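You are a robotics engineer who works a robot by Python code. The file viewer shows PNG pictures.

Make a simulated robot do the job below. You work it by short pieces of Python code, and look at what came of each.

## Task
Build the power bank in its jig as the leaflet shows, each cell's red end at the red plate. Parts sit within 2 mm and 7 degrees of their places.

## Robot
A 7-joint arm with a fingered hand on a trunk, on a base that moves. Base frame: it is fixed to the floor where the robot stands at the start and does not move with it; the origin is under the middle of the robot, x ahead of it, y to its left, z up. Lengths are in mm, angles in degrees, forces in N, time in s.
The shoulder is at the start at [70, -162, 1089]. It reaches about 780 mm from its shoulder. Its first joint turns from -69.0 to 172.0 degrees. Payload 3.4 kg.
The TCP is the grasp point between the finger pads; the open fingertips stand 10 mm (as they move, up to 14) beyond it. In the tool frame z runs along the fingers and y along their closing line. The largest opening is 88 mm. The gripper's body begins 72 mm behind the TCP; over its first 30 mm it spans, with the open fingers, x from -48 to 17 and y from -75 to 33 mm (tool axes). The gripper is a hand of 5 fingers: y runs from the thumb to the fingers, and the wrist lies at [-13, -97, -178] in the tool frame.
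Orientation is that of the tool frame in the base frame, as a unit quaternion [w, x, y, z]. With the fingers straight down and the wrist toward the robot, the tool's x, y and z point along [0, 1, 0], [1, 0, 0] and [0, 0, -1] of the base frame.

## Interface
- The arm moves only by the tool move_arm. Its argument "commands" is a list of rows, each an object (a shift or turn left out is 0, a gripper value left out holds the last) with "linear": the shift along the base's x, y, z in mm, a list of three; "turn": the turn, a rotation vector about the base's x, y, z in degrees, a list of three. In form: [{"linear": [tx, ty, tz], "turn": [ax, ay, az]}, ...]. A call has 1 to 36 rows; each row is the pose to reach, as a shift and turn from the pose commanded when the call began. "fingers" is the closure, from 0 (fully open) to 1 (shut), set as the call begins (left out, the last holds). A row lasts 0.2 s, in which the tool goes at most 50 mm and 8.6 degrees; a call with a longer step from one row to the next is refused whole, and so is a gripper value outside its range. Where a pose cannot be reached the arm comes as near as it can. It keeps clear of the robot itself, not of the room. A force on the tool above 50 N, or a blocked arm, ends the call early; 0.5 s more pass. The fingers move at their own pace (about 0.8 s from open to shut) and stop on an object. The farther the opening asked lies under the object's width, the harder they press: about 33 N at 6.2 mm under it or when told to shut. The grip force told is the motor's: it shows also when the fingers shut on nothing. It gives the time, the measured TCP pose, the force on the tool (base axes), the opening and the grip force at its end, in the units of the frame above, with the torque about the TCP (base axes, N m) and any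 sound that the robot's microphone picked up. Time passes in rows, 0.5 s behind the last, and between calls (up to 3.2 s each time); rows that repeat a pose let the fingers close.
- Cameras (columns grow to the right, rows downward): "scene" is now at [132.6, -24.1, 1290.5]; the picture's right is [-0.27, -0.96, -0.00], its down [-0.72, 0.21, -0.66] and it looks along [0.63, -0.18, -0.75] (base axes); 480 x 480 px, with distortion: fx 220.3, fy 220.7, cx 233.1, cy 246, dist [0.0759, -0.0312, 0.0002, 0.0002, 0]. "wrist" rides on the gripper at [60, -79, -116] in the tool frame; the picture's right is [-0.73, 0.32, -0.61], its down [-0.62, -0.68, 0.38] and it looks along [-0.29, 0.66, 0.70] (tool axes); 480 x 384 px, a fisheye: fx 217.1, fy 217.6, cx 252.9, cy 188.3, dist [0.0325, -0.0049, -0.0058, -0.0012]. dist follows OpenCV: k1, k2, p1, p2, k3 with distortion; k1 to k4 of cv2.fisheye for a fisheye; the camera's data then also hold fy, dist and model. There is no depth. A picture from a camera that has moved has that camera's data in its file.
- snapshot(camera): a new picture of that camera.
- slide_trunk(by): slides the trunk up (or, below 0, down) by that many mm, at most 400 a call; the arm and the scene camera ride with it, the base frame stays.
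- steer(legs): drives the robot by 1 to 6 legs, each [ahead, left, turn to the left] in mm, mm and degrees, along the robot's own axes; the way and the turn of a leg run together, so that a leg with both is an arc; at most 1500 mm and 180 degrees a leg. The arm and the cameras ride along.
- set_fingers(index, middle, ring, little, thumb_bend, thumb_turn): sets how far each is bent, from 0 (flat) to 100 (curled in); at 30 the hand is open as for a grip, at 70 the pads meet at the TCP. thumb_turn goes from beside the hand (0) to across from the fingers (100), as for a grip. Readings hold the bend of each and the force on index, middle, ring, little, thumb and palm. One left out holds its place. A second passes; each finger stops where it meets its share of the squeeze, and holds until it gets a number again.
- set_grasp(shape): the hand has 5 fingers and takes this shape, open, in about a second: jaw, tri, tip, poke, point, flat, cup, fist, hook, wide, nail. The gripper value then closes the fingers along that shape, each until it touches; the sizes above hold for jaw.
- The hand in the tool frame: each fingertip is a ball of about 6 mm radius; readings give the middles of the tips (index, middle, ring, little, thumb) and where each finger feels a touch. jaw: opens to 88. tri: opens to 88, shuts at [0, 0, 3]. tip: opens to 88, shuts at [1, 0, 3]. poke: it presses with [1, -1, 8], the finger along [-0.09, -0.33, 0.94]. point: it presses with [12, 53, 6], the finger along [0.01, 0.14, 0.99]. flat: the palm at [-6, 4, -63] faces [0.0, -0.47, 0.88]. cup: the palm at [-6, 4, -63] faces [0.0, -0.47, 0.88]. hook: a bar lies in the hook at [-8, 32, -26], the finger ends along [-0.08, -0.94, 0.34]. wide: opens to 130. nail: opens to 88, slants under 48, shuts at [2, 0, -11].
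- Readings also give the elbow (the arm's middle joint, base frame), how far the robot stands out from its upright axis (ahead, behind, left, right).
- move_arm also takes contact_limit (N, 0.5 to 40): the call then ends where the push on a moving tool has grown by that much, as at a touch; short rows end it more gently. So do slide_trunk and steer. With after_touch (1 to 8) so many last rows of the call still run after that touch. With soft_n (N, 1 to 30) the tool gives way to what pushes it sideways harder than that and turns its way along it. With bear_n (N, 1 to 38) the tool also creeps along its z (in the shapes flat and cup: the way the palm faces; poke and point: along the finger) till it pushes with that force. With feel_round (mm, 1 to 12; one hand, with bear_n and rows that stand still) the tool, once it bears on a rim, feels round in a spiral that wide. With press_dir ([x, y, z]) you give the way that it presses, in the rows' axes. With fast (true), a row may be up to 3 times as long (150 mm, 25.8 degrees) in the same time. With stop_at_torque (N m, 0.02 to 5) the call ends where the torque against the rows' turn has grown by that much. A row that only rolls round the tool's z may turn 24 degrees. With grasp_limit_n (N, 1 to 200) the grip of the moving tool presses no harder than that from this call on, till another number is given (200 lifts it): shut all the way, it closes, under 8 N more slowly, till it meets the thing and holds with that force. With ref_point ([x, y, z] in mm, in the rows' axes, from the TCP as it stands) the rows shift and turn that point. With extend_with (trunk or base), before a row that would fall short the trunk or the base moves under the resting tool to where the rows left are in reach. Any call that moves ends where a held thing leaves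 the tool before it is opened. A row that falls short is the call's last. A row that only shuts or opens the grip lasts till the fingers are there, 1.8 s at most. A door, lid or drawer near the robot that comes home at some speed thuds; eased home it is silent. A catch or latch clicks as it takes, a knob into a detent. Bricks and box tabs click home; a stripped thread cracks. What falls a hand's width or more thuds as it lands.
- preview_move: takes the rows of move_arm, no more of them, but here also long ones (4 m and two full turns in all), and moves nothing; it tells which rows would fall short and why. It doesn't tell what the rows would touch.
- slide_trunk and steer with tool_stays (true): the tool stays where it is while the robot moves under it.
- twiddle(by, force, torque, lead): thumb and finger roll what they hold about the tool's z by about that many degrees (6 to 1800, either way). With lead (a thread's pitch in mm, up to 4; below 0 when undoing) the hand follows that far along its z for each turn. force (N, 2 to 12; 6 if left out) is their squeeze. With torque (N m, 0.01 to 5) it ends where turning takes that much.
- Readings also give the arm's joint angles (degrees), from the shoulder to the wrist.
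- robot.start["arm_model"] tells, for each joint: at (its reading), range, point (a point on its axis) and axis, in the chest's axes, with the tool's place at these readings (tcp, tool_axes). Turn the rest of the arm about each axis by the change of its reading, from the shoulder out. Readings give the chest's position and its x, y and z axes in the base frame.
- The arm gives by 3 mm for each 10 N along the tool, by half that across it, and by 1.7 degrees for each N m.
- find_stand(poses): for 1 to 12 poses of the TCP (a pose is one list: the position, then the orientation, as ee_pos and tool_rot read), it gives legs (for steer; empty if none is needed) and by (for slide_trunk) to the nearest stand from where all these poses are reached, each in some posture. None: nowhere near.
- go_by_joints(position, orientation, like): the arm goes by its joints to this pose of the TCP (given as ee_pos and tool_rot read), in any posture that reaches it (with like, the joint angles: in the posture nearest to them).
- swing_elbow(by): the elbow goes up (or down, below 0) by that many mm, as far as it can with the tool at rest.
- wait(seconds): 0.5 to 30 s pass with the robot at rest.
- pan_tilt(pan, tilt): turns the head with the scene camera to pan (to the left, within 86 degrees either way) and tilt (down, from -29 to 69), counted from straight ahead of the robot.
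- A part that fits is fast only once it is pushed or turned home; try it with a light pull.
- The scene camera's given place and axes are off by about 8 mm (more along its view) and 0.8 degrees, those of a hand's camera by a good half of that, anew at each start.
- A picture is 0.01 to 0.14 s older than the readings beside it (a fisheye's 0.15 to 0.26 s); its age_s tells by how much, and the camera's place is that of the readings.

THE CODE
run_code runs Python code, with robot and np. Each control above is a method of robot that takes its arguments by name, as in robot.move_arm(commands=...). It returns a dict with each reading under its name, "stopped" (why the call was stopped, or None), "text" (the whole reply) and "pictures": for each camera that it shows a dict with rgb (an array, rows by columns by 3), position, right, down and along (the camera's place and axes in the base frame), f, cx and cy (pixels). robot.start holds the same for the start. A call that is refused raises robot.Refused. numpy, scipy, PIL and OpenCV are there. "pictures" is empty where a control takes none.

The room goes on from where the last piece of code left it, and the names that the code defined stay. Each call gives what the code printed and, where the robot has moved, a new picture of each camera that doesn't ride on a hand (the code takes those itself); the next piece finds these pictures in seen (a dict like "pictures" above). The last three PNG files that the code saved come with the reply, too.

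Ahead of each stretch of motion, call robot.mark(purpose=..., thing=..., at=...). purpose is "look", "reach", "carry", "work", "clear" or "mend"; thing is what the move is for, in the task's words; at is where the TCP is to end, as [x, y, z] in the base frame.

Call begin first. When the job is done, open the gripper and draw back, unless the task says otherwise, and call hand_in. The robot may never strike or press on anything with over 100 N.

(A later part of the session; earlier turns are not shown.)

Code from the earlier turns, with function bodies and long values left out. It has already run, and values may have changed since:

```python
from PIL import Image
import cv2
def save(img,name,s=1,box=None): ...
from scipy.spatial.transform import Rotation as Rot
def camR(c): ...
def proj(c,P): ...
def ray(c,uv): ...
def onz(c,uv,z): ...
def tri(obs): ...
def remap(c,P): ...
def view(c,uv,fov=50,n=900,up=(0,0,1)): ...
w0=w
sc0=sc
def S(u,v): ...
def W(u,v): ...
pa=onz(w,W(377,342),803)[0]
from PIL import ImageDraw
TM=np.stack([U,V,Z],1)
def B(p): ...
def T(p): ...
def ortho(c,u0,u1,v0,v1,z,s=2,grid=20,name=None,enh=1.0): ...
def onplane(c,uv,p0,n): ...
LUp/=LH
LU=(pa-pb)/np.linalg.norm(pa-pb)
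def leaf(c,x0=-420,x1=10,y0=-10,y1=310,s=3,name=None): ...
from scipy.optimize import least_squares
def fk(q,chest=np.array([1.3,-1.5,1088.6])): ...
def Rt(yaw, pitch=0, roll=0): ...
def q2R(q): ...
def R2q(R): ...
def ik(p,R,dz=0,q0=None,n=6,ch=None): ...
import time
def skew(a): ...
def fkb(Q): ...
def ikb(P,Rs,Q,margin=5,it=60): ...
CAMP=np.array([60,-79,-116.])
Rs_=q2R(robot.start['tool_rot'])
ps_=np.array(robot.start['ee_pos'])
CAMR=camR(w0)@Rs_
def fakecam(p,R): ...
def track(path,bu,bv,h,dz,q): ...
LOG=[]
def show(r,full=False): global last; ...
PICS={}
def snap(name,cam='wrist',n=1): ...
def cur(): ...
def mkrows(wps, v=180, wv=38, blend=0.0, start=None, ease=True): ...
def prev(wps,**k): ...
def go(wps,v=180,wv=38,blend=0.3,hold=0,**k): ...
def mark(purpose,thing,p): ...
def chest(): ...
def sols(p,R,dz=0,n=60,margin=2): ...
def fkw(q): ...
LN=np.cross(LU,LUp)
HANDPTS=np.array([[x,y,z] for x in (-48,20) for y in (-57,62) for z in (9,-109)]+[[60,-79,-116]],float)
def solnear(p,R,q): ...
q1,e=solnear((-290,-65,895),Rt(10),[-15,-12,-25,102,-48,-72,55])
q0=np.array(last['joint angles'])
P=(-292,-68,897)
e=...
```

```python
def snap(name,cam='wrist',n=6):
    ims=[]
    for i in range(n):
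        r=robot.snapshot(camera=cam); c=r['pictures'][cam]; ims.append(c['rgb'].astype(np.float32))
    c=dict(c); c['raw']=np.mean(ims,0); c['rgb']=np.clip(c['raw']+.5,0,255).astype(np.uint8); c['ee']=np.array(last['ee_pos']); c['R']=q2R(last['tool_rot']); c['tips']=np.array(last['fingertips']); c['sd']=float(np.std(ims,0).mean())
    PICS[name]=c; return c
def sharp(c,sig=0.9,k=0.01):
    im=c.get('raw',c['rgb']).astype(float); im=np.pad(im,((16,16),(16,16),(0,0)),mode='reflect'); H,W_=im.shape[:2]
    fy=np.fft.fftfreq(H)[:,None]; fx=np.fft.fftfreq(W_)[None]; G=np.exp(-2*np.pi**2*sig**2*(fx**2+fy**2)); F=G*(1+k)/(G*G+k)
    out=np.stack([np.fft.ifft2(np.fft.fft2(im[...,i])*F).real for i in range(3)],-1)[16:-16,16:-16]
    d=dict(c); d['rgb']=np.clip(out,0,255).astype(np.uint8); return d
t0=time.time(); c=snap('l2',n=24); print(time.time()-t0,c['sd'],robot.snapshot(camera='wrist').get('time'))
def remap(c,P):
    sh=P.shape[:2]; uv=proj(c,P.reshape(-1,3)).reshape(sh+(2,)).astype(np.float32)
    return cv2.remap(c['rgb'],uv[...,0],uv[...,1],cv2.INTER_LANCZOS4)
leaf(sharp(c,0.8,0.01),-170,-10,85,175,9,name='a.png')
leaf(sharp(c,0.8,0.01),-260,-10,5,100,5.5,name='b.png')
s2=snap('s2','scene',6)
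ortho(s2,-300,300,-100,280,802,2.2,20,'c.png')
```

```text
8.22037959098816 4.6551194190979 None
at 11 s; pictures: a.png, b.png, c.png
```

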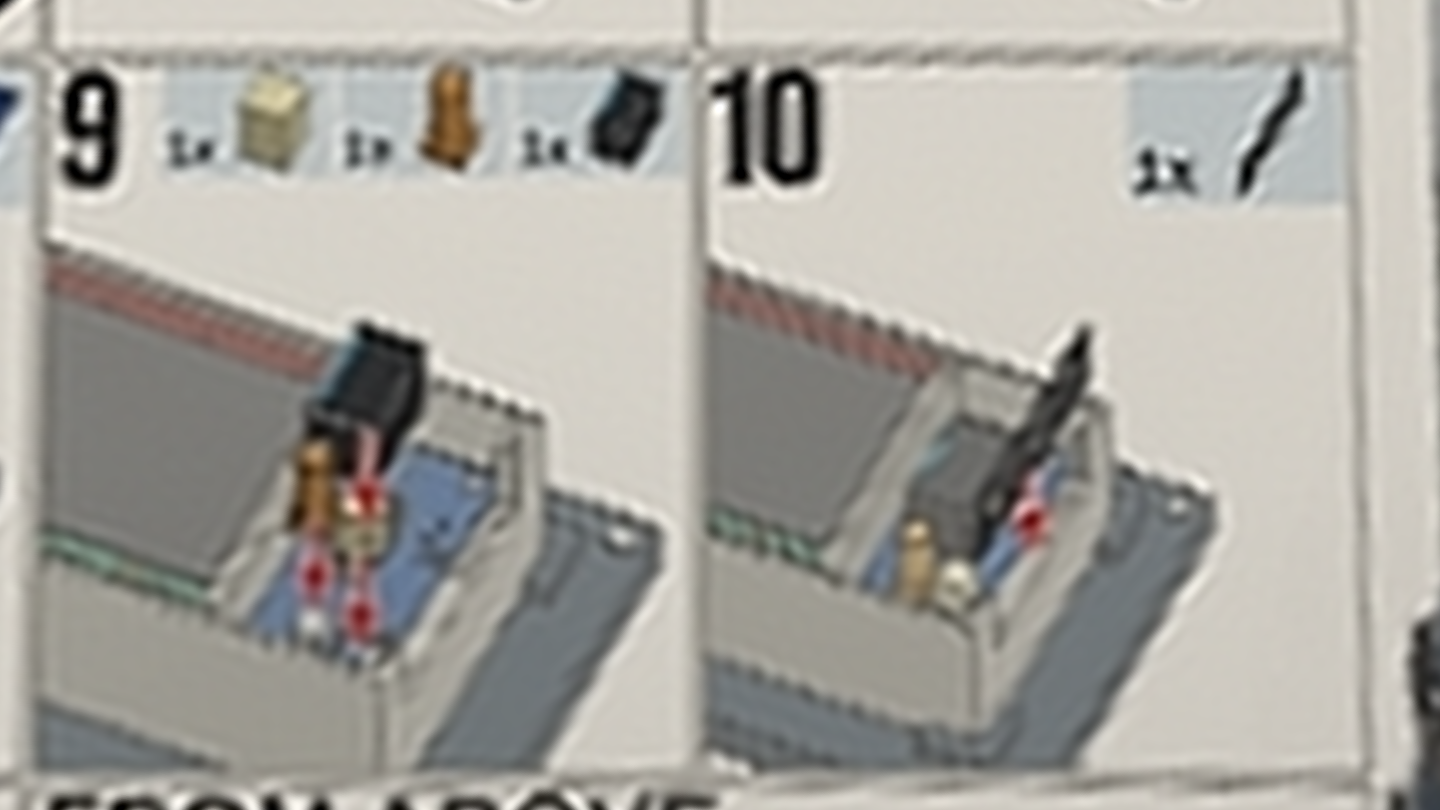

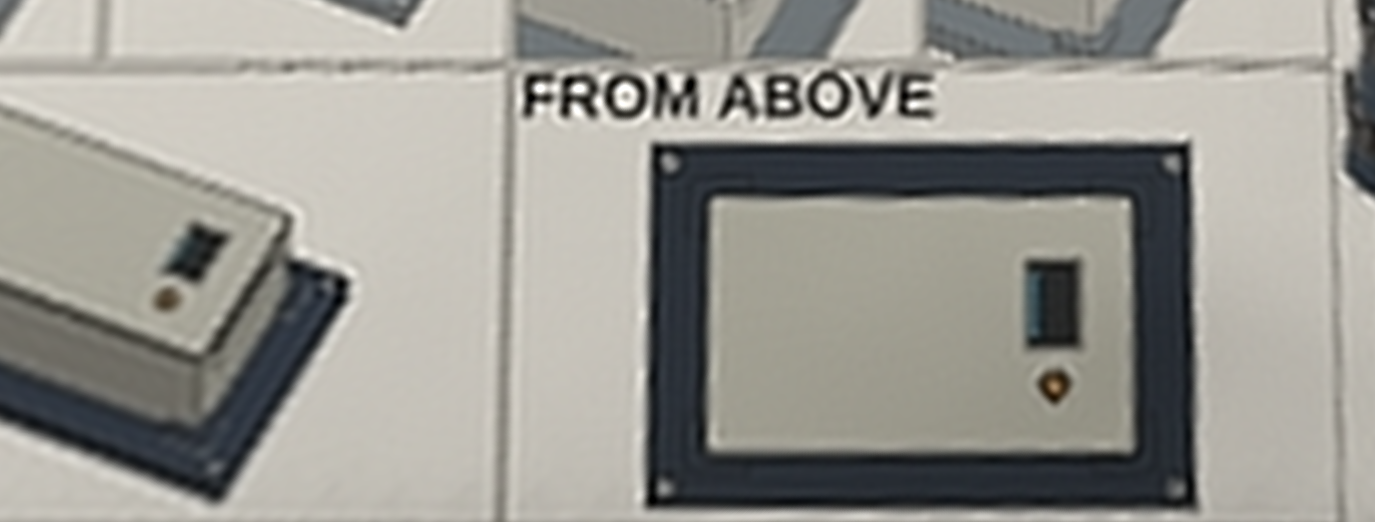

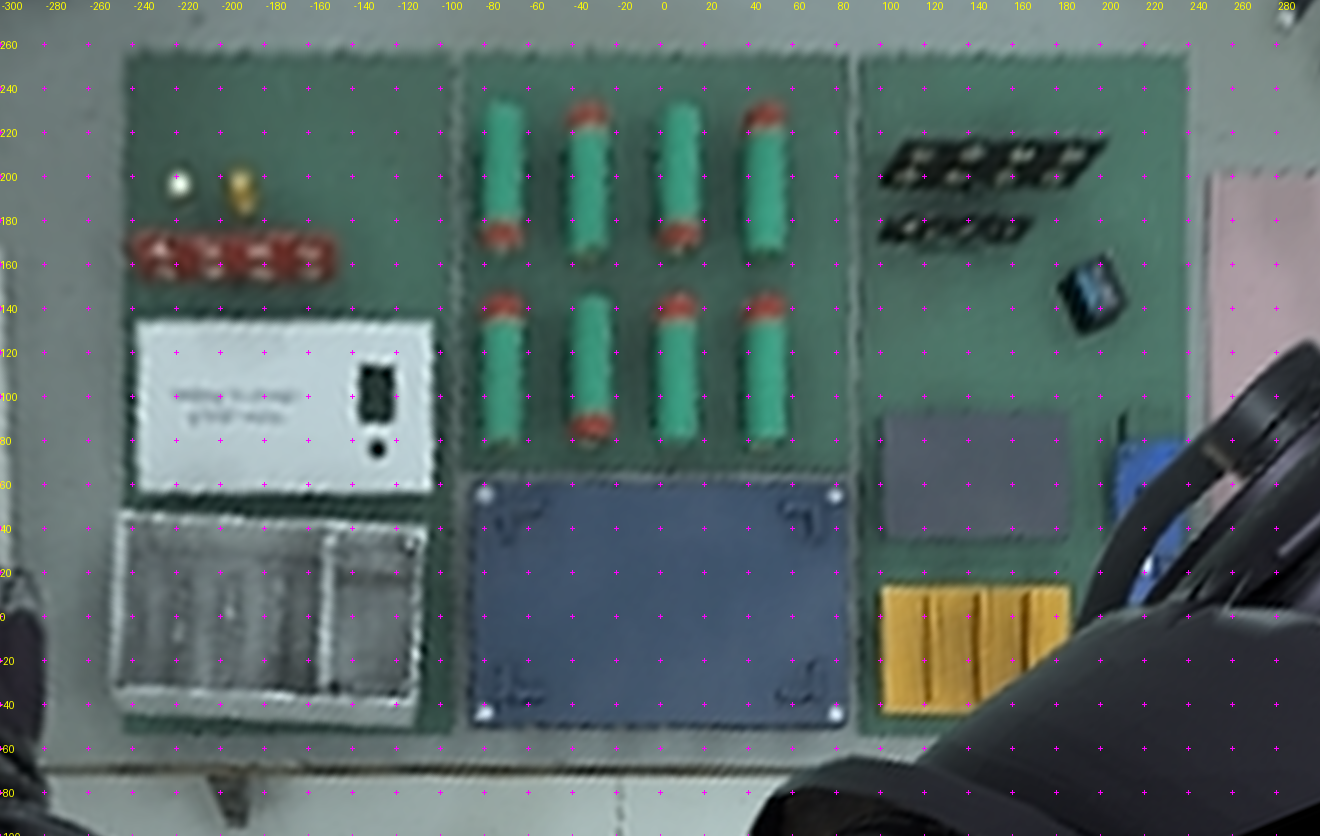

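```python
w0['ee']=ps_; w0['R']=Rs_; PICS['w0']=w0; PICS['s0']=sc0
for k in ['w0','l1','l2']:
    c=PICS[k]; print(k,(c['R'].T@(c['position']-c['ee'])).round(2),np.degrees(Rot.from_matrix((camR(c)@c['R'])@CAMR.T).as_rotvec()).round(2))
a=[robot.snapshot(camera='wrist')['pictures']['wrist'] for i in range(4)]
for x in a: print(x['position'],x['along'],x['age_s'],x['rgb'].mean((0,1)).round(1))
print((a[0]['rgb'].astype(float)-a[1]['rgb'])[200:260,50:110].std())
def crop(c,box,s=6,name=None,pts=None,lines=None,gam=1.0,tick=10):
    x0,y0,x1,y1=[int(b) for b in box]
    xs=x0+(np.arange(int((x1-x0)*s))+.5)/s; ys=y0+(np.arange(int((y1-y0)*s))+.5)/s
    X,Y=np.meshgrid(xs.astype(np.float32),ys.astype(np.float32))
    im=cv2.remap(c['rgb'],X,Y,cv2.INTER_LANCZOS4)
    if gam!=1: im=(255*(im/255.)**(1/gam)).astype(np.uint8)
    im=Image.fromarray(im); d=ImageDraw.Draw(im)
    for x in range((x0//tick+1)*tick,x1,tick): d.line([(x-x0)*s,0,(x-x0)*s,6],fill=(255,255,0)); d.text(((x-x0)*s+2,6),str(x),fill=(255,255,0))
    for y in range((y0//tick+1)*tick,y1,tick): d.line([0,(y-y0)*s,6,(y-y0)*s],fill=(255,255,0)); d.text((8,(y-y0)*s-4),str(y),fill=(255,255,0))
    if pts is not None and len(pts):
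        for u in proj(c,B(pts)):
            x,y=(u-[x0,y0])*s; d.ellipse([x-2,y-2,x+2,y+2],outline=(255,0,255))
    if lines is not None:
        for L in lines:
            a_,b_=np.array(L[0],float),np.array(L[1],float)
            uv=(proj(c,B(np.linspace(a_,b_,12)))-[x0,y0])*s; d.line([tuple(x) for x in uv],fill=L[2] if len(L)>2 else (255,0,255))
    if name: im.save(name)
    return im
crop(sharp(PICS['l2'],0.8,0.02),(220,190,420,384),6,'a.png',gam=1.3)
crop(s2,(215,290,400,430),7,'b.png',gam=1.2)
s0=PICS['s0']; crop(s0,(120,195,330,305),6,'c.png',gam=1.2)
```

```text
w0 [  59.51  -78.27 -118.23] [-0. -0. -0.]
l1 [  60.03  -78.86 -115.57] [-0.21 -0.14 -0.1 ]
l2 [  61.49  -79.46 -116.3 ] [-0.1  -0.17 -0.02]
[ 463.7  264.5 1014.4] [ 0.5666 -0.434  -0.7005] 0.21 [112.1 111.4 107. ]
[ 463.7  264.5 1014.4] [ 0.5666 -0.434  -0.7005] 0.21 [115.7 115.  110.5]
[ 463.7  264.5 1014.4] [ 0.5666 -0.434  -0.7005] 0.21 [117.3 116.7 112.1]
[ 463.7  264.5 1014.4] [ 0.5666 -0.434  -0.7005] 0.21 [111.1 110.4 106.1]
1.158515673098476
at 11 s; pictures: a.png, b.png, c.png
```

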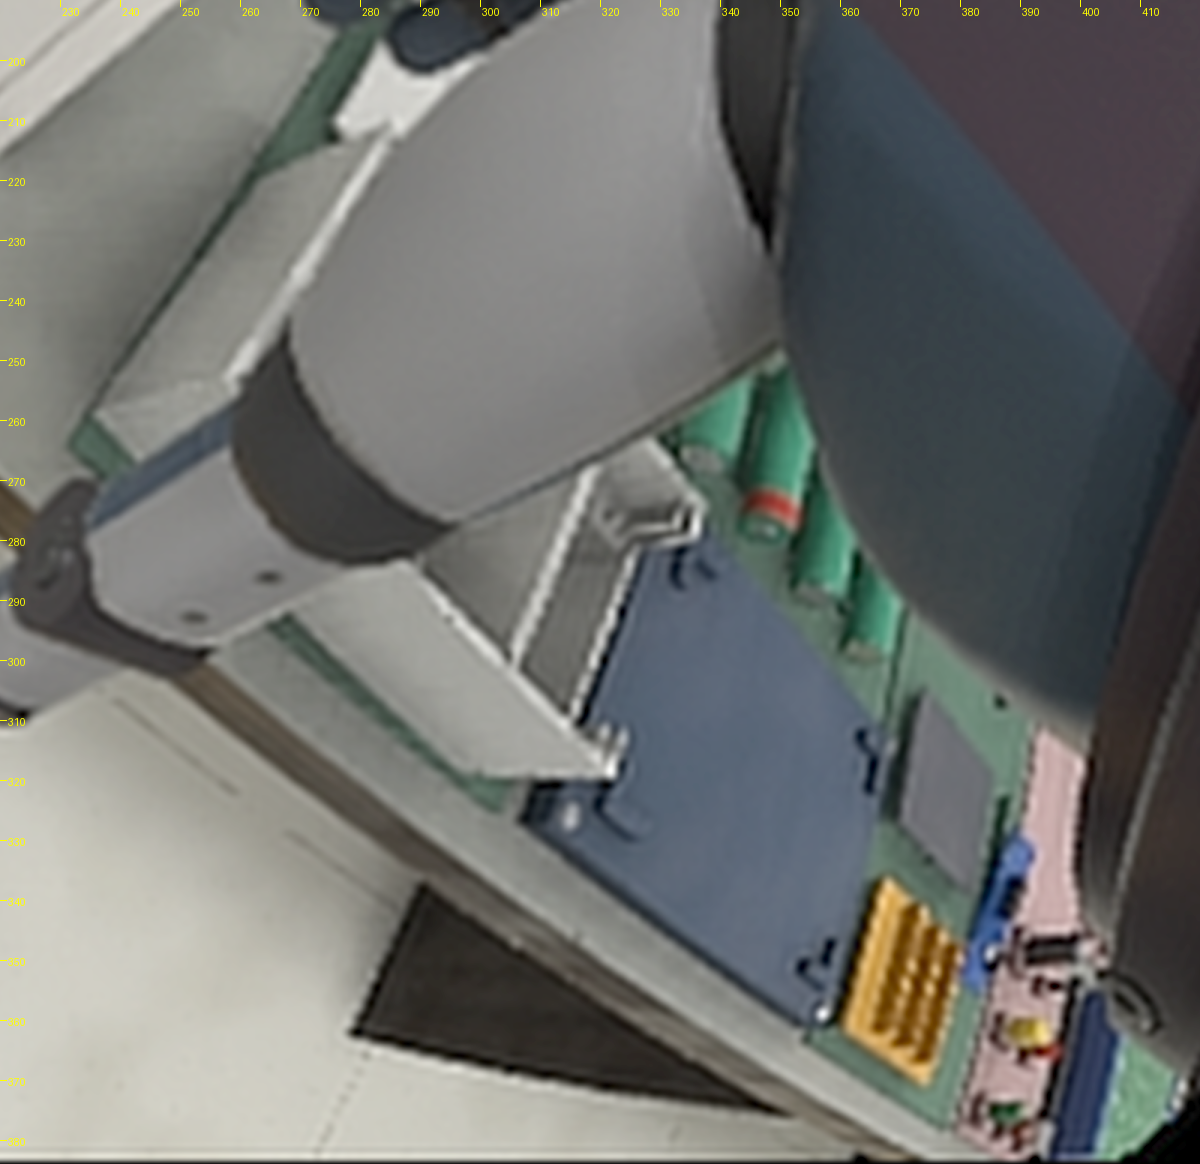

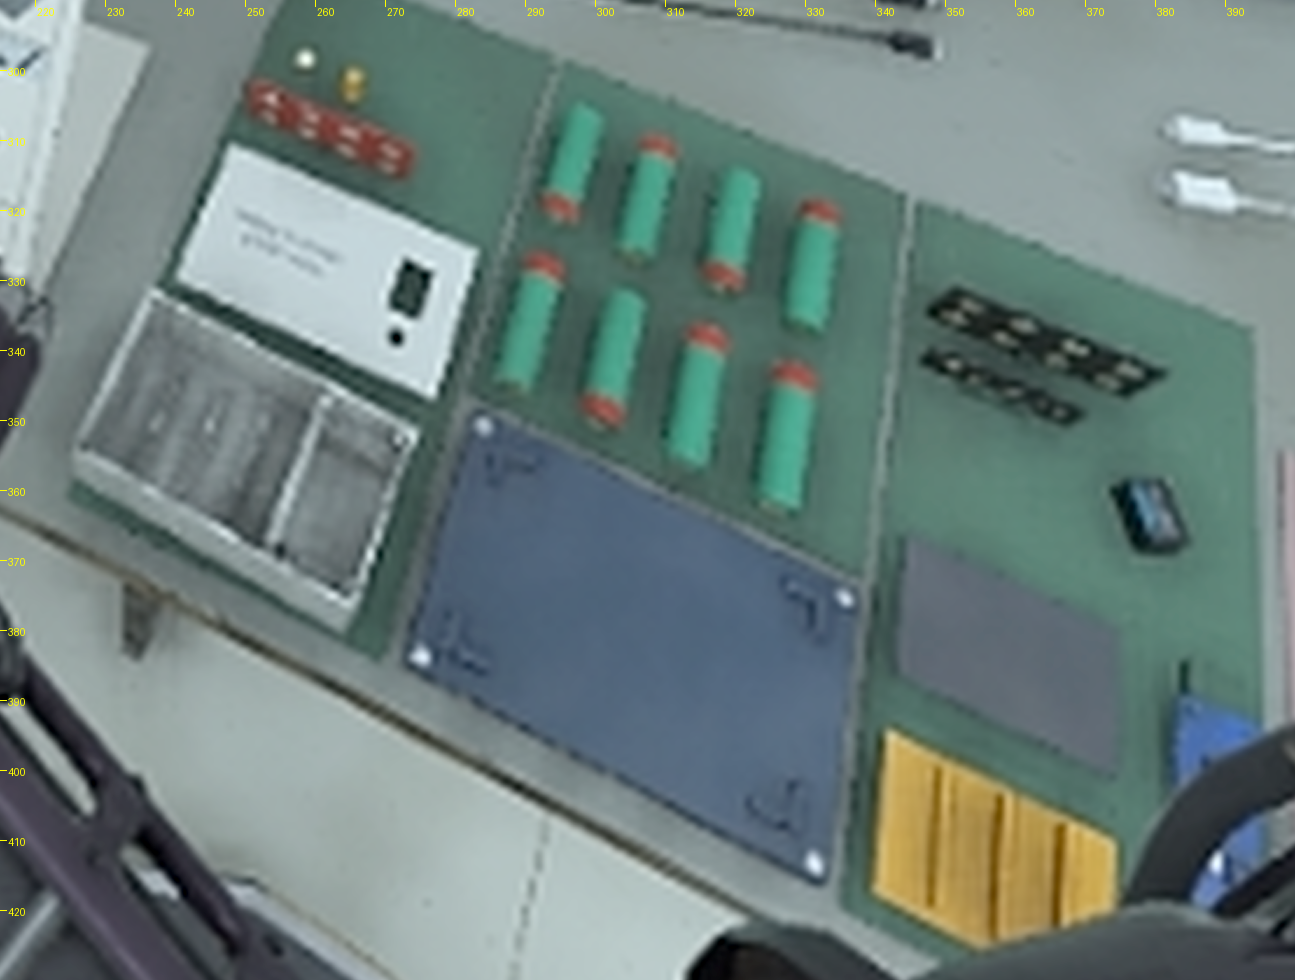

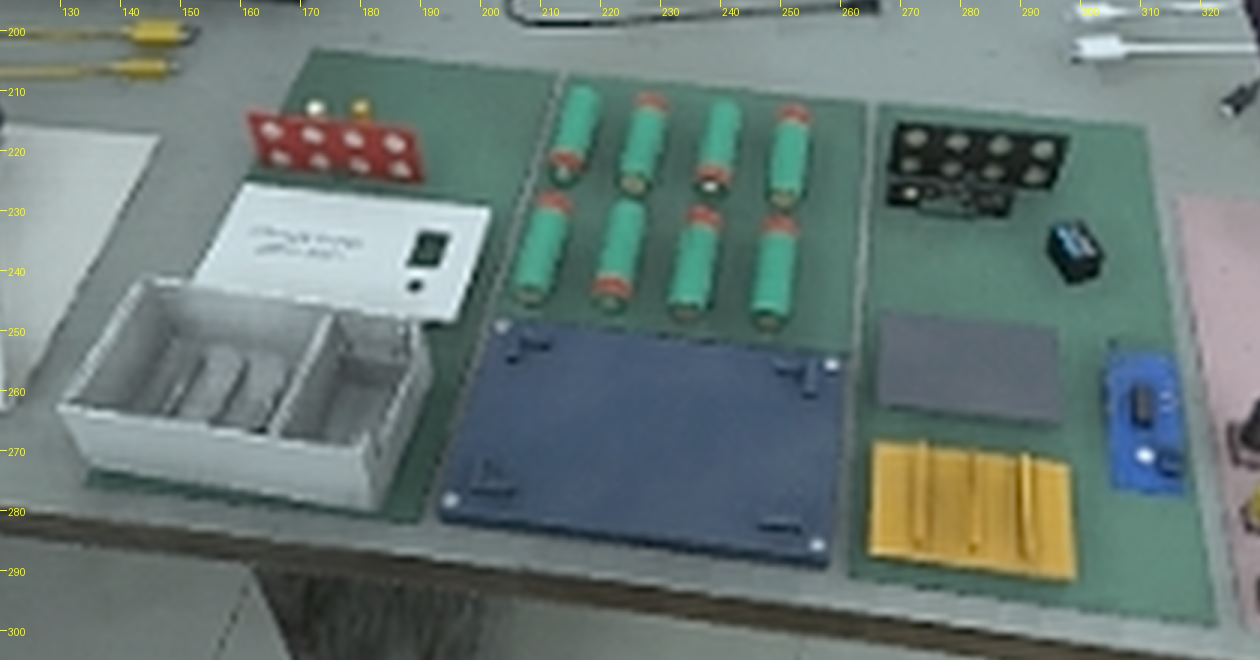

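```python
OBS={}
def add(pic,org,s,d):
    for k,v in d.items(): OBS[(pic,k)]=np.array(org,float)+np.array(v,float)/s
add('s2',(215,290),7,dict(sFL=(484,426),sFR=(845,597),sNL=(421,656),sNR=(815,862),lFL=(229,143),lFR=(480,248),lNR=(435,401),lNL=(174,278),lH=(396,337),led=(305,58),but=(353,77),cFL=(157,287),cFR=(421,430),cNR=(357,611),cNL=(72,453),pFL=(889,728),pFR=(1117,842),pNL=(872,892),m1NL=(68,495),m1NR=(380,662),m3FR=(1254,327),m3FL=(917,198)))
add('s0',(120,195),6,dict(sFL=(502,326),sFR=(832,365),sNL=(450,499),sNR=(818,545),lFL=(246,183),lFR=(491,207),lNR=(457,323),lH=(415,286),led=(316,107),but=(361,107),cFL=(145,280),cNR=(368,452),cNL=(57,408),bNR=(374,511),bNL=(93,470),pFL=(873,442),pFR=(1071,463),pNR=(1076,580),pNL=(869,556),m1NL=(83,484),m1NR=(418,523),m3FR=(1143,126),m3FL=(878,103),m3NR=(1217,626),m3NL=(849,577)))
add('l2',(220,190),6,dict(sNL=(571,817),sNR=(822,1014),cNR=(617,775),cFR=(705,515),bNL=(92,412),bNR=(483,778),m1NL=(67,440),m1NR=(497,812),pNL=(843,1022),pNR=(925,1087),pFL=(887,877)))
crop(sharp(PICS['w0'],0.7,0.03),(180,150,370,380),5,'a.png',gam=1.2)
crop(sharp(PICS['l1'],0.7,0.03),(215,280,365,384),8,'b.png',gam=1.2)
print(robot.preview_move(commands=[{'linear':[0,0,0]}])['text'])
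print(B((-292,-68,897))+np.array(last['fingertips'])@Rt(10).T)
print(np.array(last['ee_pos'])+np.array(last['fingertips'])@q2R(last['tool_rot']).T)
```

```text
every row is in reach
fingertips at the last pose, as now bent (base frame): [[574.0, 181.0, 895.0], [572.0, 167.0, 894.0], [569.0, 153.0, 897.0], [564.0, 141.0, 913.0], [477.0, 200.0, 896.0]]
[[574.37236278 180.67972171 894.8       ]
 [572.4861957  167.55065572 894.2       ]
 [569.07856735 152.83882141 896.5       ]
 [563.15964294 141.31812985 913.7       ]
 [477.10726177 200.14250996 896.2       ]]
[[574.54568717 179.78113491 894.883952  ]
 [572.65555353 166.65719271 894.19146674]
 [569.25347999 151.92888033 896.39208259]
 [563.3906911  140.27974302 913.52466285]
 [477.28874914 199.24488963 896.75752009]]
at 11 s; pictures: scene, a.png, b.png
```

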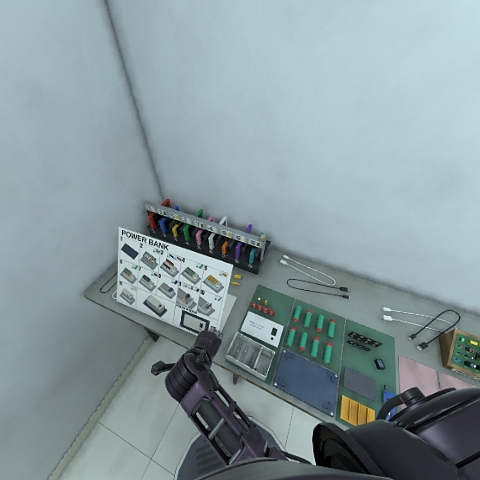

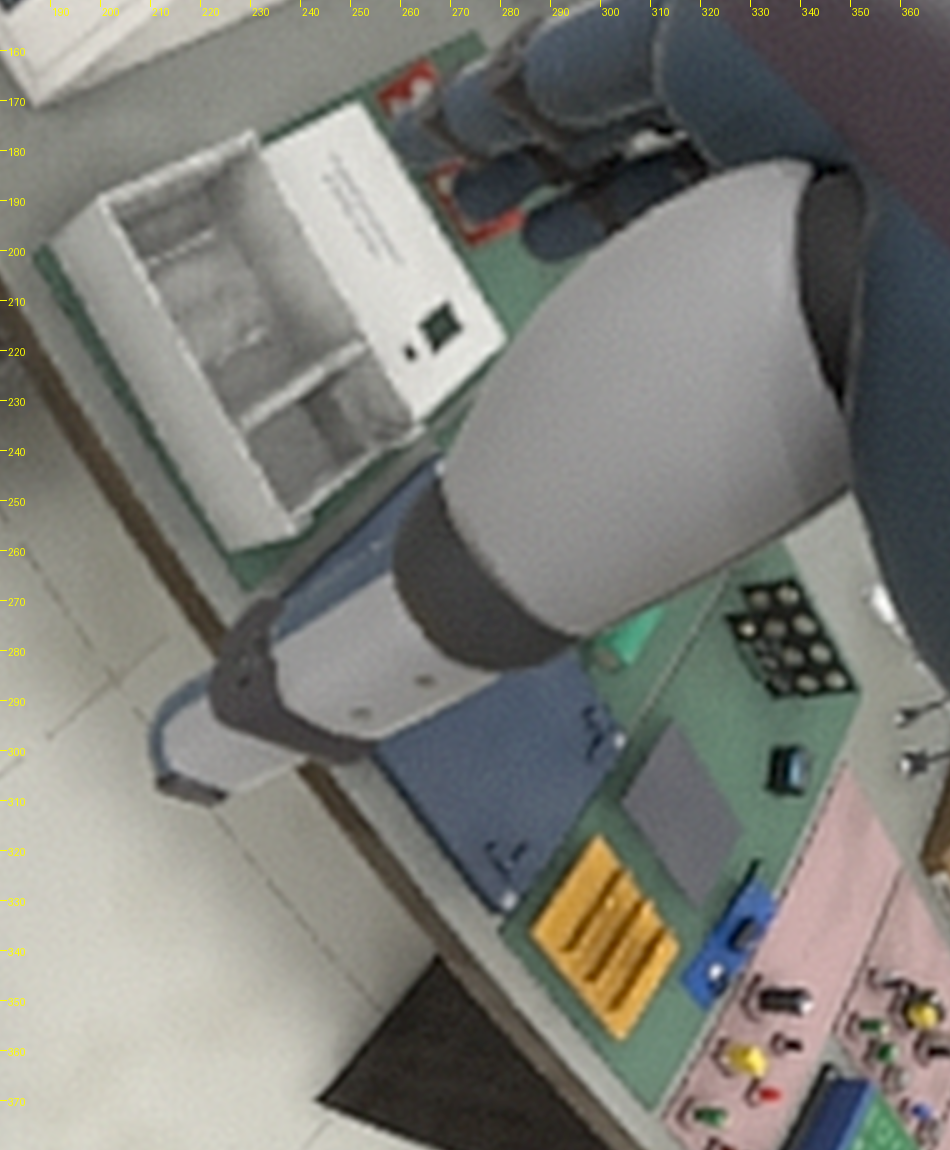

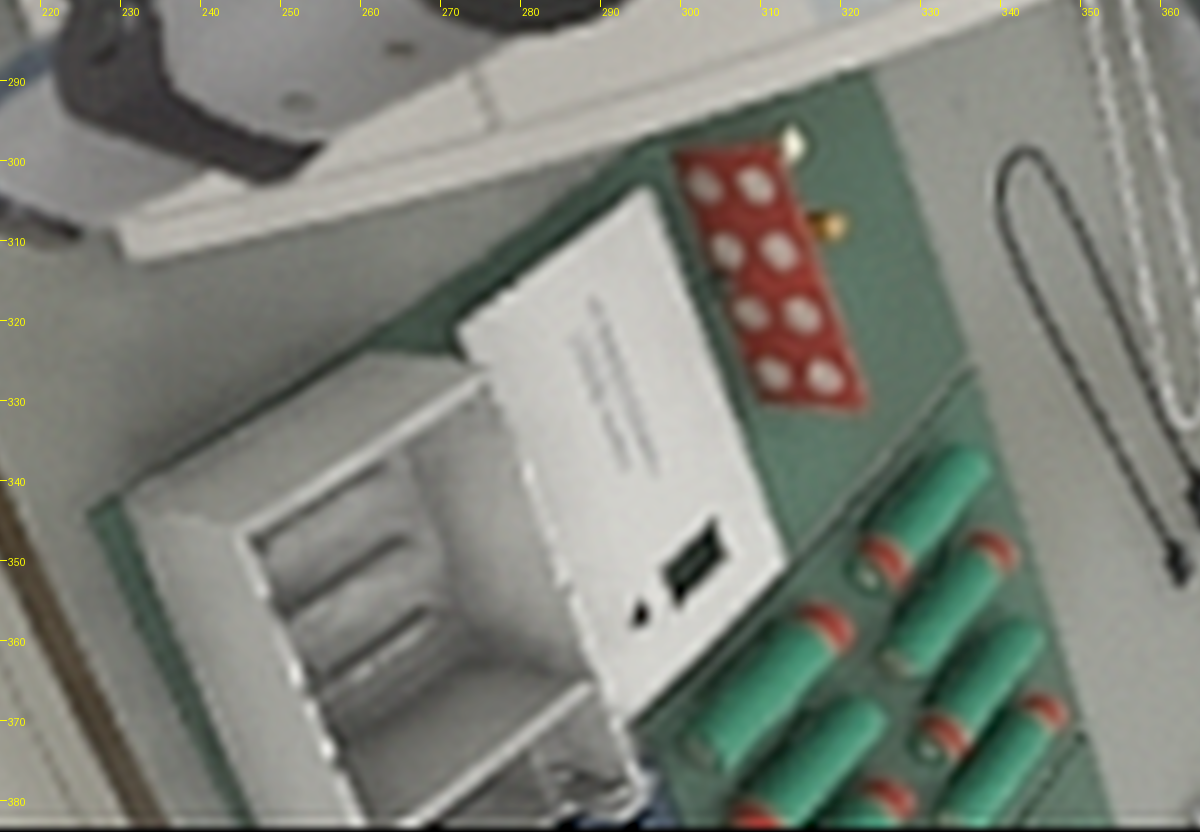

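```python
add('w0',(180,150),5,dict(cNL=(97,200),cFL=(252,129),cNR=(297,538),bNL=(47,246),bNR=(228,554),lFL=(357,100),lFR=(507,341),lH=(410,353),sFR=(619,740),sNR=(509,900),pFL=(598,835),pFR=(680,947),pNR=(621,1042),pNL=(530,933),m1NL=(32,257),m1NR=(250,592),m3FR=(862,700),m3NR=(655,1113),m3NL=(499,932)))
add('l1',(215,280),8,dict(cNL=(232,535),cFL=(487,366),cFR=(648,797),bNL=(120,495),lFL=(647,184),lNL=(455,328),lFR=(788,563),lH=(640,614),led=(792,142),but=(835,225),m1NL=(86,513)))
# fingertip centres (ball of 6 mm) as seen by the wrist camera, in the tool frame
TIPOBS=[]
def corr(c,x):
    d=dict(c); Rc=camR(c); u,s,vt=np.linalg.svd(Rc); Rc=u@vt
    d['position']=c['position']+Rc.T@x[:3]; M=Rot.from_rotvec(np.radians(x[3:6])).as_matrix()@Rc
    d['right'],d['down'],d['along']=M; return d
CAL={'fisheye':np.zeros(6),'radial':np.zeros(6)}; PERR={}; PTS={}
def cam(name,perr=True):
    c=PICS[name]; x=CAL[c['model']].copy()
    if perr and name in PERR: x=x+PERR[name]
    return corr(c,x)
def ba(sp=0.6,sr=0.1,verbose=True):
    pics=sorted({k[0] for k in OBS}); names=sorted({k[1] for k in OBS}); names=[n for n in names if sum((p,n) in OBS for p in pics)>=2]
    X0=[tri([(cam(p),OBS[(p,n)]) for p in pics if (p,n) in OBS])[0] for n in names]
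    idx={p:[i for i,n in enumerate(names) if (p,n) in OBS] for p in pics}; uv={p:np.array([OBS[(p,names[i])] for i in idx[p]]) for p in pics}
    def f(x):
        X=x[12+6*len(pics):].reshape(-1,3); out=[x[:3]/3,x[3:6]/0.3,x[6:9]/5,x[9:12]/0.5]
        for j,p in enumerate(pics):
            e=x[12+6*j:18+6*j]; c=PICS[p]; cc=corr(c,(x[:6] if c['model']=='fisheye' else x[6:12])+e)
            out+=[e[:3]/sp,e[3:]/sr]
            if len(idx[p]): out.append(((proj(cc,X[idx[p]])-uv[p])/0.3).ravel())
        return np.concatenate(out)
    o=least_squares(f,np.r_[CAL['fisheye'],CAL['radial'],np.zeros(6*len(pics)),np.ravel(X0)],loss='soft_l1',f_scale=1.5)
    x=o.x; CAL['fisheye']=x[:6]; CAL['radial']=x[6:12]
    for j,p in enumerate(pics): PERR[p]=x[12+6*j:18+6*j]
    X=x[12+6*len(pics):].reshape(-1,3); C=np.linalg.inv(o.jac.T@o.jac)
    for n,P in zip(names,X): PTS[n]=T(P)
    if verbose:
        print('wrist',x[:6].round(2),np.sqrt(np.diag(C))[:6].round(2),'tool',(CAMR.T@x[:3]).round(2)); print('scene',x[6:12].round(2))
        for p in pics: print(p,PERR[p].round(2))
        for n in names: print(n,PTS[n].round(1),{p:round(float(np.linalg.norm(proj(cam(p),B(PTS[n]))[0]-OBS[(p,n)])),1) for p in pics if (p,n) in OBS})
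ba()
```

```text
wrist [ 0.85  0.91 -0.33 -0.15  0.03  0.12] [2.31 2.19 2.41 0.22 0.2  0.18] tool [-1.09 -0.56 -0.39]
scene [ 0.52  0.85  0.71 -0.35 -0.39 -0.04]
l1 [ 0.24  0.08 -0.09  0.07 -0.04 -0.03]
l2 [-0.11  0.21  0.07 -0.01  0.07  0.06]
s0 [ 0.08  0.08  0.01  0.01 -0.03  0.07]
s2 [-0.07 -0.07 -0.   -0.02  0.02 -0.08]
w0 [-0.09 -0.26  0.01 -0.07 -0.02 -0.02]
bNL [-243.8  -34.4  786.2] {'l1': 0.2, 'l2': 0.1, 's0': 0.2, 'w0': 0.3}
bNR [-110.2  -44.3  794.8] {'l2': 0.8, 's0': 0.3, 'w0': 0.9}
but [-187.4  201.7  808.4] {'l1': 0.2, 's0': 0.1, 's2': 0.2}
cFL [-239.4   44.5  829.4] {'l1': 0.4, 's0': 0.4, 's2': 0.8, 'w0': 1.4}
cFR [-103.9   36.3  831.3] {'l1': 0.5, 'l2': 0.7, 's2': 0.3}
cNL [-243.7  -35.7  832.5] {'l1': 0.2, 's0': 0.2, 's2': 0.4, 'w0': 0.2}
cNR [-108.1  -40.9  832.4] {'l2': 0.0, 's0': 0.4, 's2': 0.3, 'w0': 0.0}
lFL [-235.8  143.8  797.7] {'l1': 0.1, 's0': 0.4, 's2': 0.4, 'w0': 0.2}
lFR [-100.2  141.6  799.9] {'l1': 0.0, 's0': 0.3, 's2': 0.2, 'w0': 0.3}
lH [-126.1   83.7  798.3] {'l1': 0.1, 's0': 0.1, 's2': 0.1, 'w0': 0.0}
lNL [-235.5   65.   795.5] {'l1': 0.1, 's2': 0.2}
lNR [-100.3   64.   796.5] {'s0': 0.0, 's2': 0.0}
led [-215.8  205.6  800.7] {'l1': 0.1, 's0': 0.2, 's2': 0.2}
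m1NL [-244.   -42.4  785. ] {'l1': 0.3, 'l2': 0.3, 's0': 0.5, 's2': 0.2, 'w0': 0.6}
m1NR [-92.1 -43.8 787. ] {'l2': 0.1, 's0': 0.0, 's2': 0.3, 'w0': 0.3}
m3FL [ 99.3 269.8 788. ] {'s0': 0.1, 's2': 0.1}
m3FR [250.5 267.6 789.3] {'s0': 0.5, 's2': 0.4, 'w0': 1.6}
m3NL [ 97.6 -45.8 788.1] {'s0': 0.1, 'w0': 0.0}
m3NR [247.3 -48.  791.8] {'s0': 0.3, 'w0': 0.3}
pFL [104.6  19.2 798.9] {'l2': 0.1, 's0': 0.2, 's2': 0.2, 'w0': 0.2}
pFR [191.2  19.2 798.7] {'s0': 0.3, 's2': 0.4, 'w0': 0.2}
pNL [105.2 -38.2 796.2] {'l2': 0.8, 's0': 0.3, 's2': 0.0, 'w0': 0.3}
pNR [190.3 -39.7 798. ] {'l2': 0.2, 's0': 0.1, 'w0': 0.1}
sFL [-76.7  61.3 801.1] {'s0': 0.0, 's2': 0.0}
sFR [ 83.5  61.4 798.6] {'s0': 0.1, 's2': 0.1, 'w0': 0.1}
sNL [-77.7 -37.7 798.4] {'l2': 0.1, 's0': 0.3, 's2': 0.1}
sNR [ 83.  -38.9 798.9] {'l2': 0.5, 's0': 0.2, 's2': 0.1, 'w0': 0.2}
at 11 s; pictures: none, as the robot has not moved
```

```python
import re
CMD=[B((-292,-68,897)),Rt(10)]
def cur(): return CMD[0].copy(),CMD[1].copy()
def desc(p,R):
    M=Rot.from_euler('z',23.8,degrees=True).as_matrix()@R; yaw=np.degrees(np.arctan2(-M[0,0],M[1,0]))
    e=Rot.from_matrix(Rt(yaw).T@R).as_euler('XYZ',degrees=True)
    return '%s yaw %.1f p %.1f r %.1f'%(T(p).round(1),yaw,e[0],e[1])
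def resync(n=5):
    A=[]
    for i in range(n):
        s=(i+.5)/n-.5
        t=robot.preview_move(commands=[{'linear':[s,s,s]}])['text']
        A.append(np.array(eval(re.search(r'\[\[.*\]\]',t).group(0)))-s)
    A=np.mean(A,0); tp=np.array(last['fingertips'])
    d=A-(CMD[0]+tp@CMD[1].T); Rr,_=Rot.align_vectors(A-A.mean(0),tp-tp.mean(0))
    ang=np.degrees(np.linalg.norm(Rot.from_matrix(Rr.as_matrix()@CMD[1].T).as_rotvec()))
    if ang>0.7: CMD[1]=Rr.as_matrix()
    CMD[0]=A.mean(0)-CMD[1]@tp.mean(0); print('   cmd',desc(*CMD),'(ang %.2f)'%ang)
def show(r,full=False):
    global last
    last=r; LOG.append(r['text'])
    print('t',r['time'],desc(np.array(r['ee_pos']),q2R(r['tool_rot'])),'F',(np.array(r['wrist_force'])@TM).round(1),'gap',r['finger_gap'],'gf',r['gripper_force'],'ff',r['finger forces'],'stop',r['stopped'],'q',np.round(r['joint angles']).astype(int).tolist())
    known=('time','ee_pos','tool_rot','wrist_force','ft_torque','finger_gap','gripper_force','shape','bend','finger forces','fingertips','joint angles','elbow','trunk travel','robot x','stands out','chest','head pan')
    for l in r['text'].split('\n'):
        if full or not l.startswith(known): print('   ',l)
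def run(rows,**k):
    assert len(rows)<=36,len(rows)
    p0,R0_=cur(); r=robot.move_arm(commands=rows,**k); show(r)
    if r['stopped'] is None and not any(x in k for x in ('bear_n','soft_n','feel_round')) and 'short' not in r['text']:
        CMD[0]=p0+np.array(rows[-1].get('linear',[0,0,0])); CMD[1]=Rot.from_rotvec(np.radians(rows[-1].get('turn',[0,0,0]))).as_matrix()@R0_
    else: resync()
    return r
def go(wps,v=180,wv=38,blend=0.3,hold=0,check=True,**k):
    rows=mkrows(wps,v,wv,blend); rows+= [rows[-1]]*hold
    if check:
        t=robot.preview_move(commands=rows)['text']
        if not t.startswith('every row'): raise Exception(t)
    return run(rows,**k)
def snap(name,cam='wrist',n=3):
    ims=[]
    for i in range(n):
        r=robot.snapshot(camera=cam); c=r['pictures'][cam]; ims.append(c['rgb'].astype(np.float32))
    c=dict(c); c['raw']=np.mean(ims,0); c['rgb']=np.clip(c['raw']+.5,0,255).astype(np.uint8); c['ee']=np.array(last['ee_pos']); c['R']=q2R(last['tool_rot']); c['tips']=np.array(last['fingertips']); c['cp'],c['cR']=cur()
    PICS[name]=c
    if cam=='wrist':
        Rc=CAMRN.T; Rw=camR(c).T@CAMRN; pw=c['position']-Rw@CAMP; c['tp']=pw; c['tR']=Rw
        print(name,'cam-implied tool',desc(pw,Rw),'| cmd',desc(*cur()))
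    return c
CAMRN=np.mean([camR(PICS[k])@PICS[k]['R'] for k in ('w0','l1','l2')],0); u_,s_,vt_=np.linalg.svd(CAMRN); CAMRN=u_@vt_; print(CAMRN.round(3))
P=(-171,1,872)
mark('reach','case',P)
go([((-235,-40,895),Rt(4)),(P,Rt(-2.8))])
show(robot.set_grasp(shape='tri')); print(last['fingertips'],last['bend'])
c=snap('c1'); save(sharp(c,0.7,0.03)['rgb'],'a.png',2.5)
```

```text
[[-0.725  0.323 -0.608]
 [-0.624 -0.681  0.383]
 [-0.29   0.657  0.696]]
t 12.8 [-169.6    1.3  871.1] yaw -2.9 p 0.1 r 0.3 F [-0.   0.8  0.3] gap 87.5 gf 0.1 ff [0.0, 0.1, 0.1, 0.1, 0.1, 0.1] stop None q [-19, 3, -19, 109, -36, -74, 67]
    joints allow a turn about the tool's z of: [20.0, -330.0]
t 13.7 [-170.     1.   871.2] yaw -2.9 p 0.1 r 0.2 F [0.5 0.2 0.4] gap 86.0 gf 0.1 ff [0.0, 0.1, 0.0, 0.0, 0.0, 0.0] stop None q [-19, 3, -19, 109, -37, -74, 67]
[[7.1, 48.7, 1.2], [-7.2, 49.8, 3.7], [-20.2, -5.9, -42.7], [-31.5, -8.7, -47.1], [0.6, -50.1, 0.8]] [31.0, 30.0, 92.0, 93.0, 30.0, 97.0]
c1 cam-implied tool [-172.2    0.   870.6] yaw -2.9 p 0.2 r 0.2 | cmd [-171.    1.  872.] yaw -2.8 p -0.0 r 0.0
at 14 s; pictures: scene, a.png
```

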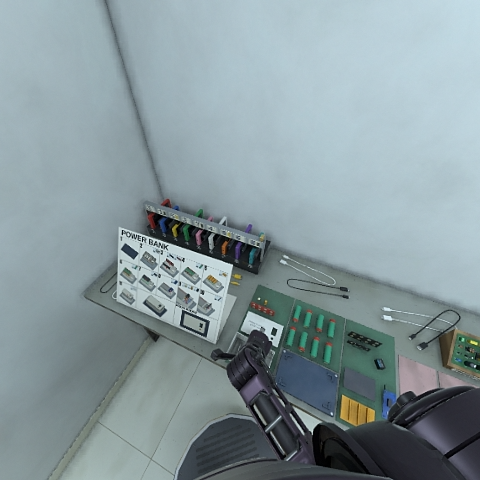

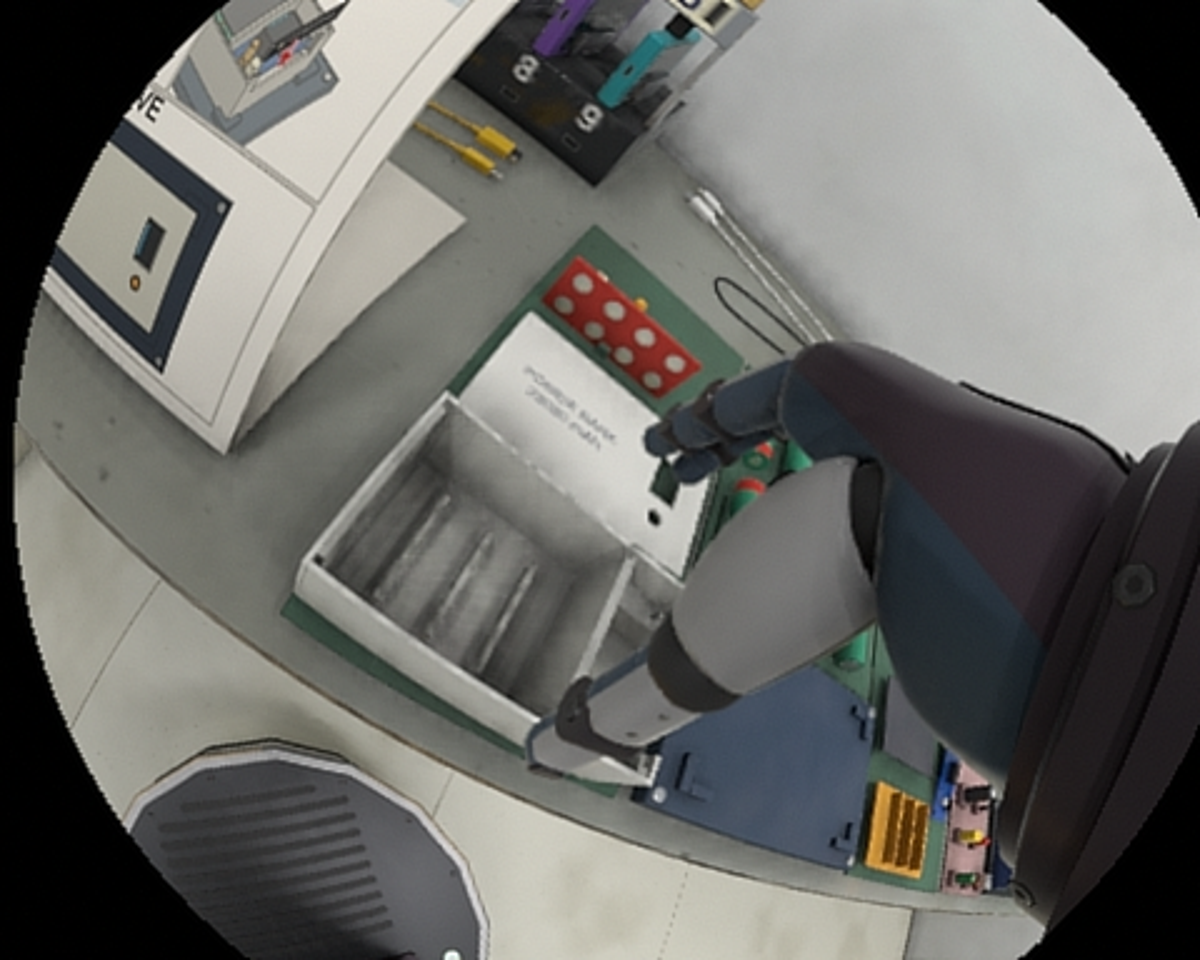

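```python
def setpose(c,wc=2):
    if 'tp' not in c:
        Rw=camR(c).T@CAMRN; c['tp']=c['position']-Rw@CAMP; c['tR']=Rw
    Ps=[c['tp'],c['ee']]; Rs=[c['tR'],c['R']]; w_=[0.7,1]
    if 'cp' in c and wc>0: Ps.append(c['cp']); Rs.append(c['cR']); w_.append(wc)
    p=np.average(Ps,0,w_); R=Rot.from_matrix(Rs).mean(w_).as_matrix()
    c['p']=p; c['Rr']=R; c['position']=p+R@CAMP; c['right'],c['down'],c['along']=CAMRN@R.T
PICS['l2']['cp']=B((-292,-68,897)); PICS['l2']['cR']=Rt(10)
for k in ('w0','l1','l2','c1'): setpose(PICS[k])
PERR={}
def rect(cu,cv,a,w_,h_,z):
    R=Rot.from_euler('z',a,degrees=True).as_matrix()
    return [np.array([cu,cv,z])+R@np.array([sx*w_/2,sy*h_/2,0]) for sx,sy in ((-1,-1),(1,-1),(1,1),(-1,1))]
def loop(P,col=(255,0,255)): return [(P[i],P[(i+1)%len(P)],col) for i in range(len(P))]
def box(cu,cv,a,w_,h_,z0,z1,col=(255,0,255)):
    A=rect(cu,cv,a,w_,h_,z0);Bq=rect(cu,cv,a,w_,h_,z1); return loop(A,col)+loop(Bq,col)+[(x,y,col) for x,y in zip(A,Bq)]
def sc_(name,sig=0.7,k=0.02): return sharp(cam(name),sig,k)
crop(sc_('c1'),(105,85,305,330),5,'a.png',gam=1.1,pts=list(PTS.values()))
crop(sc_('c1'),(240,260,400,365),8,'b.png',gam=1.4,pts=list(PTS.values()))
crop(sc_('c1'),(205,85,305,200),9,'c.png',gam=1.2)
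```

```text
at 14 s; pictures: a.png, b.png, c.png
```

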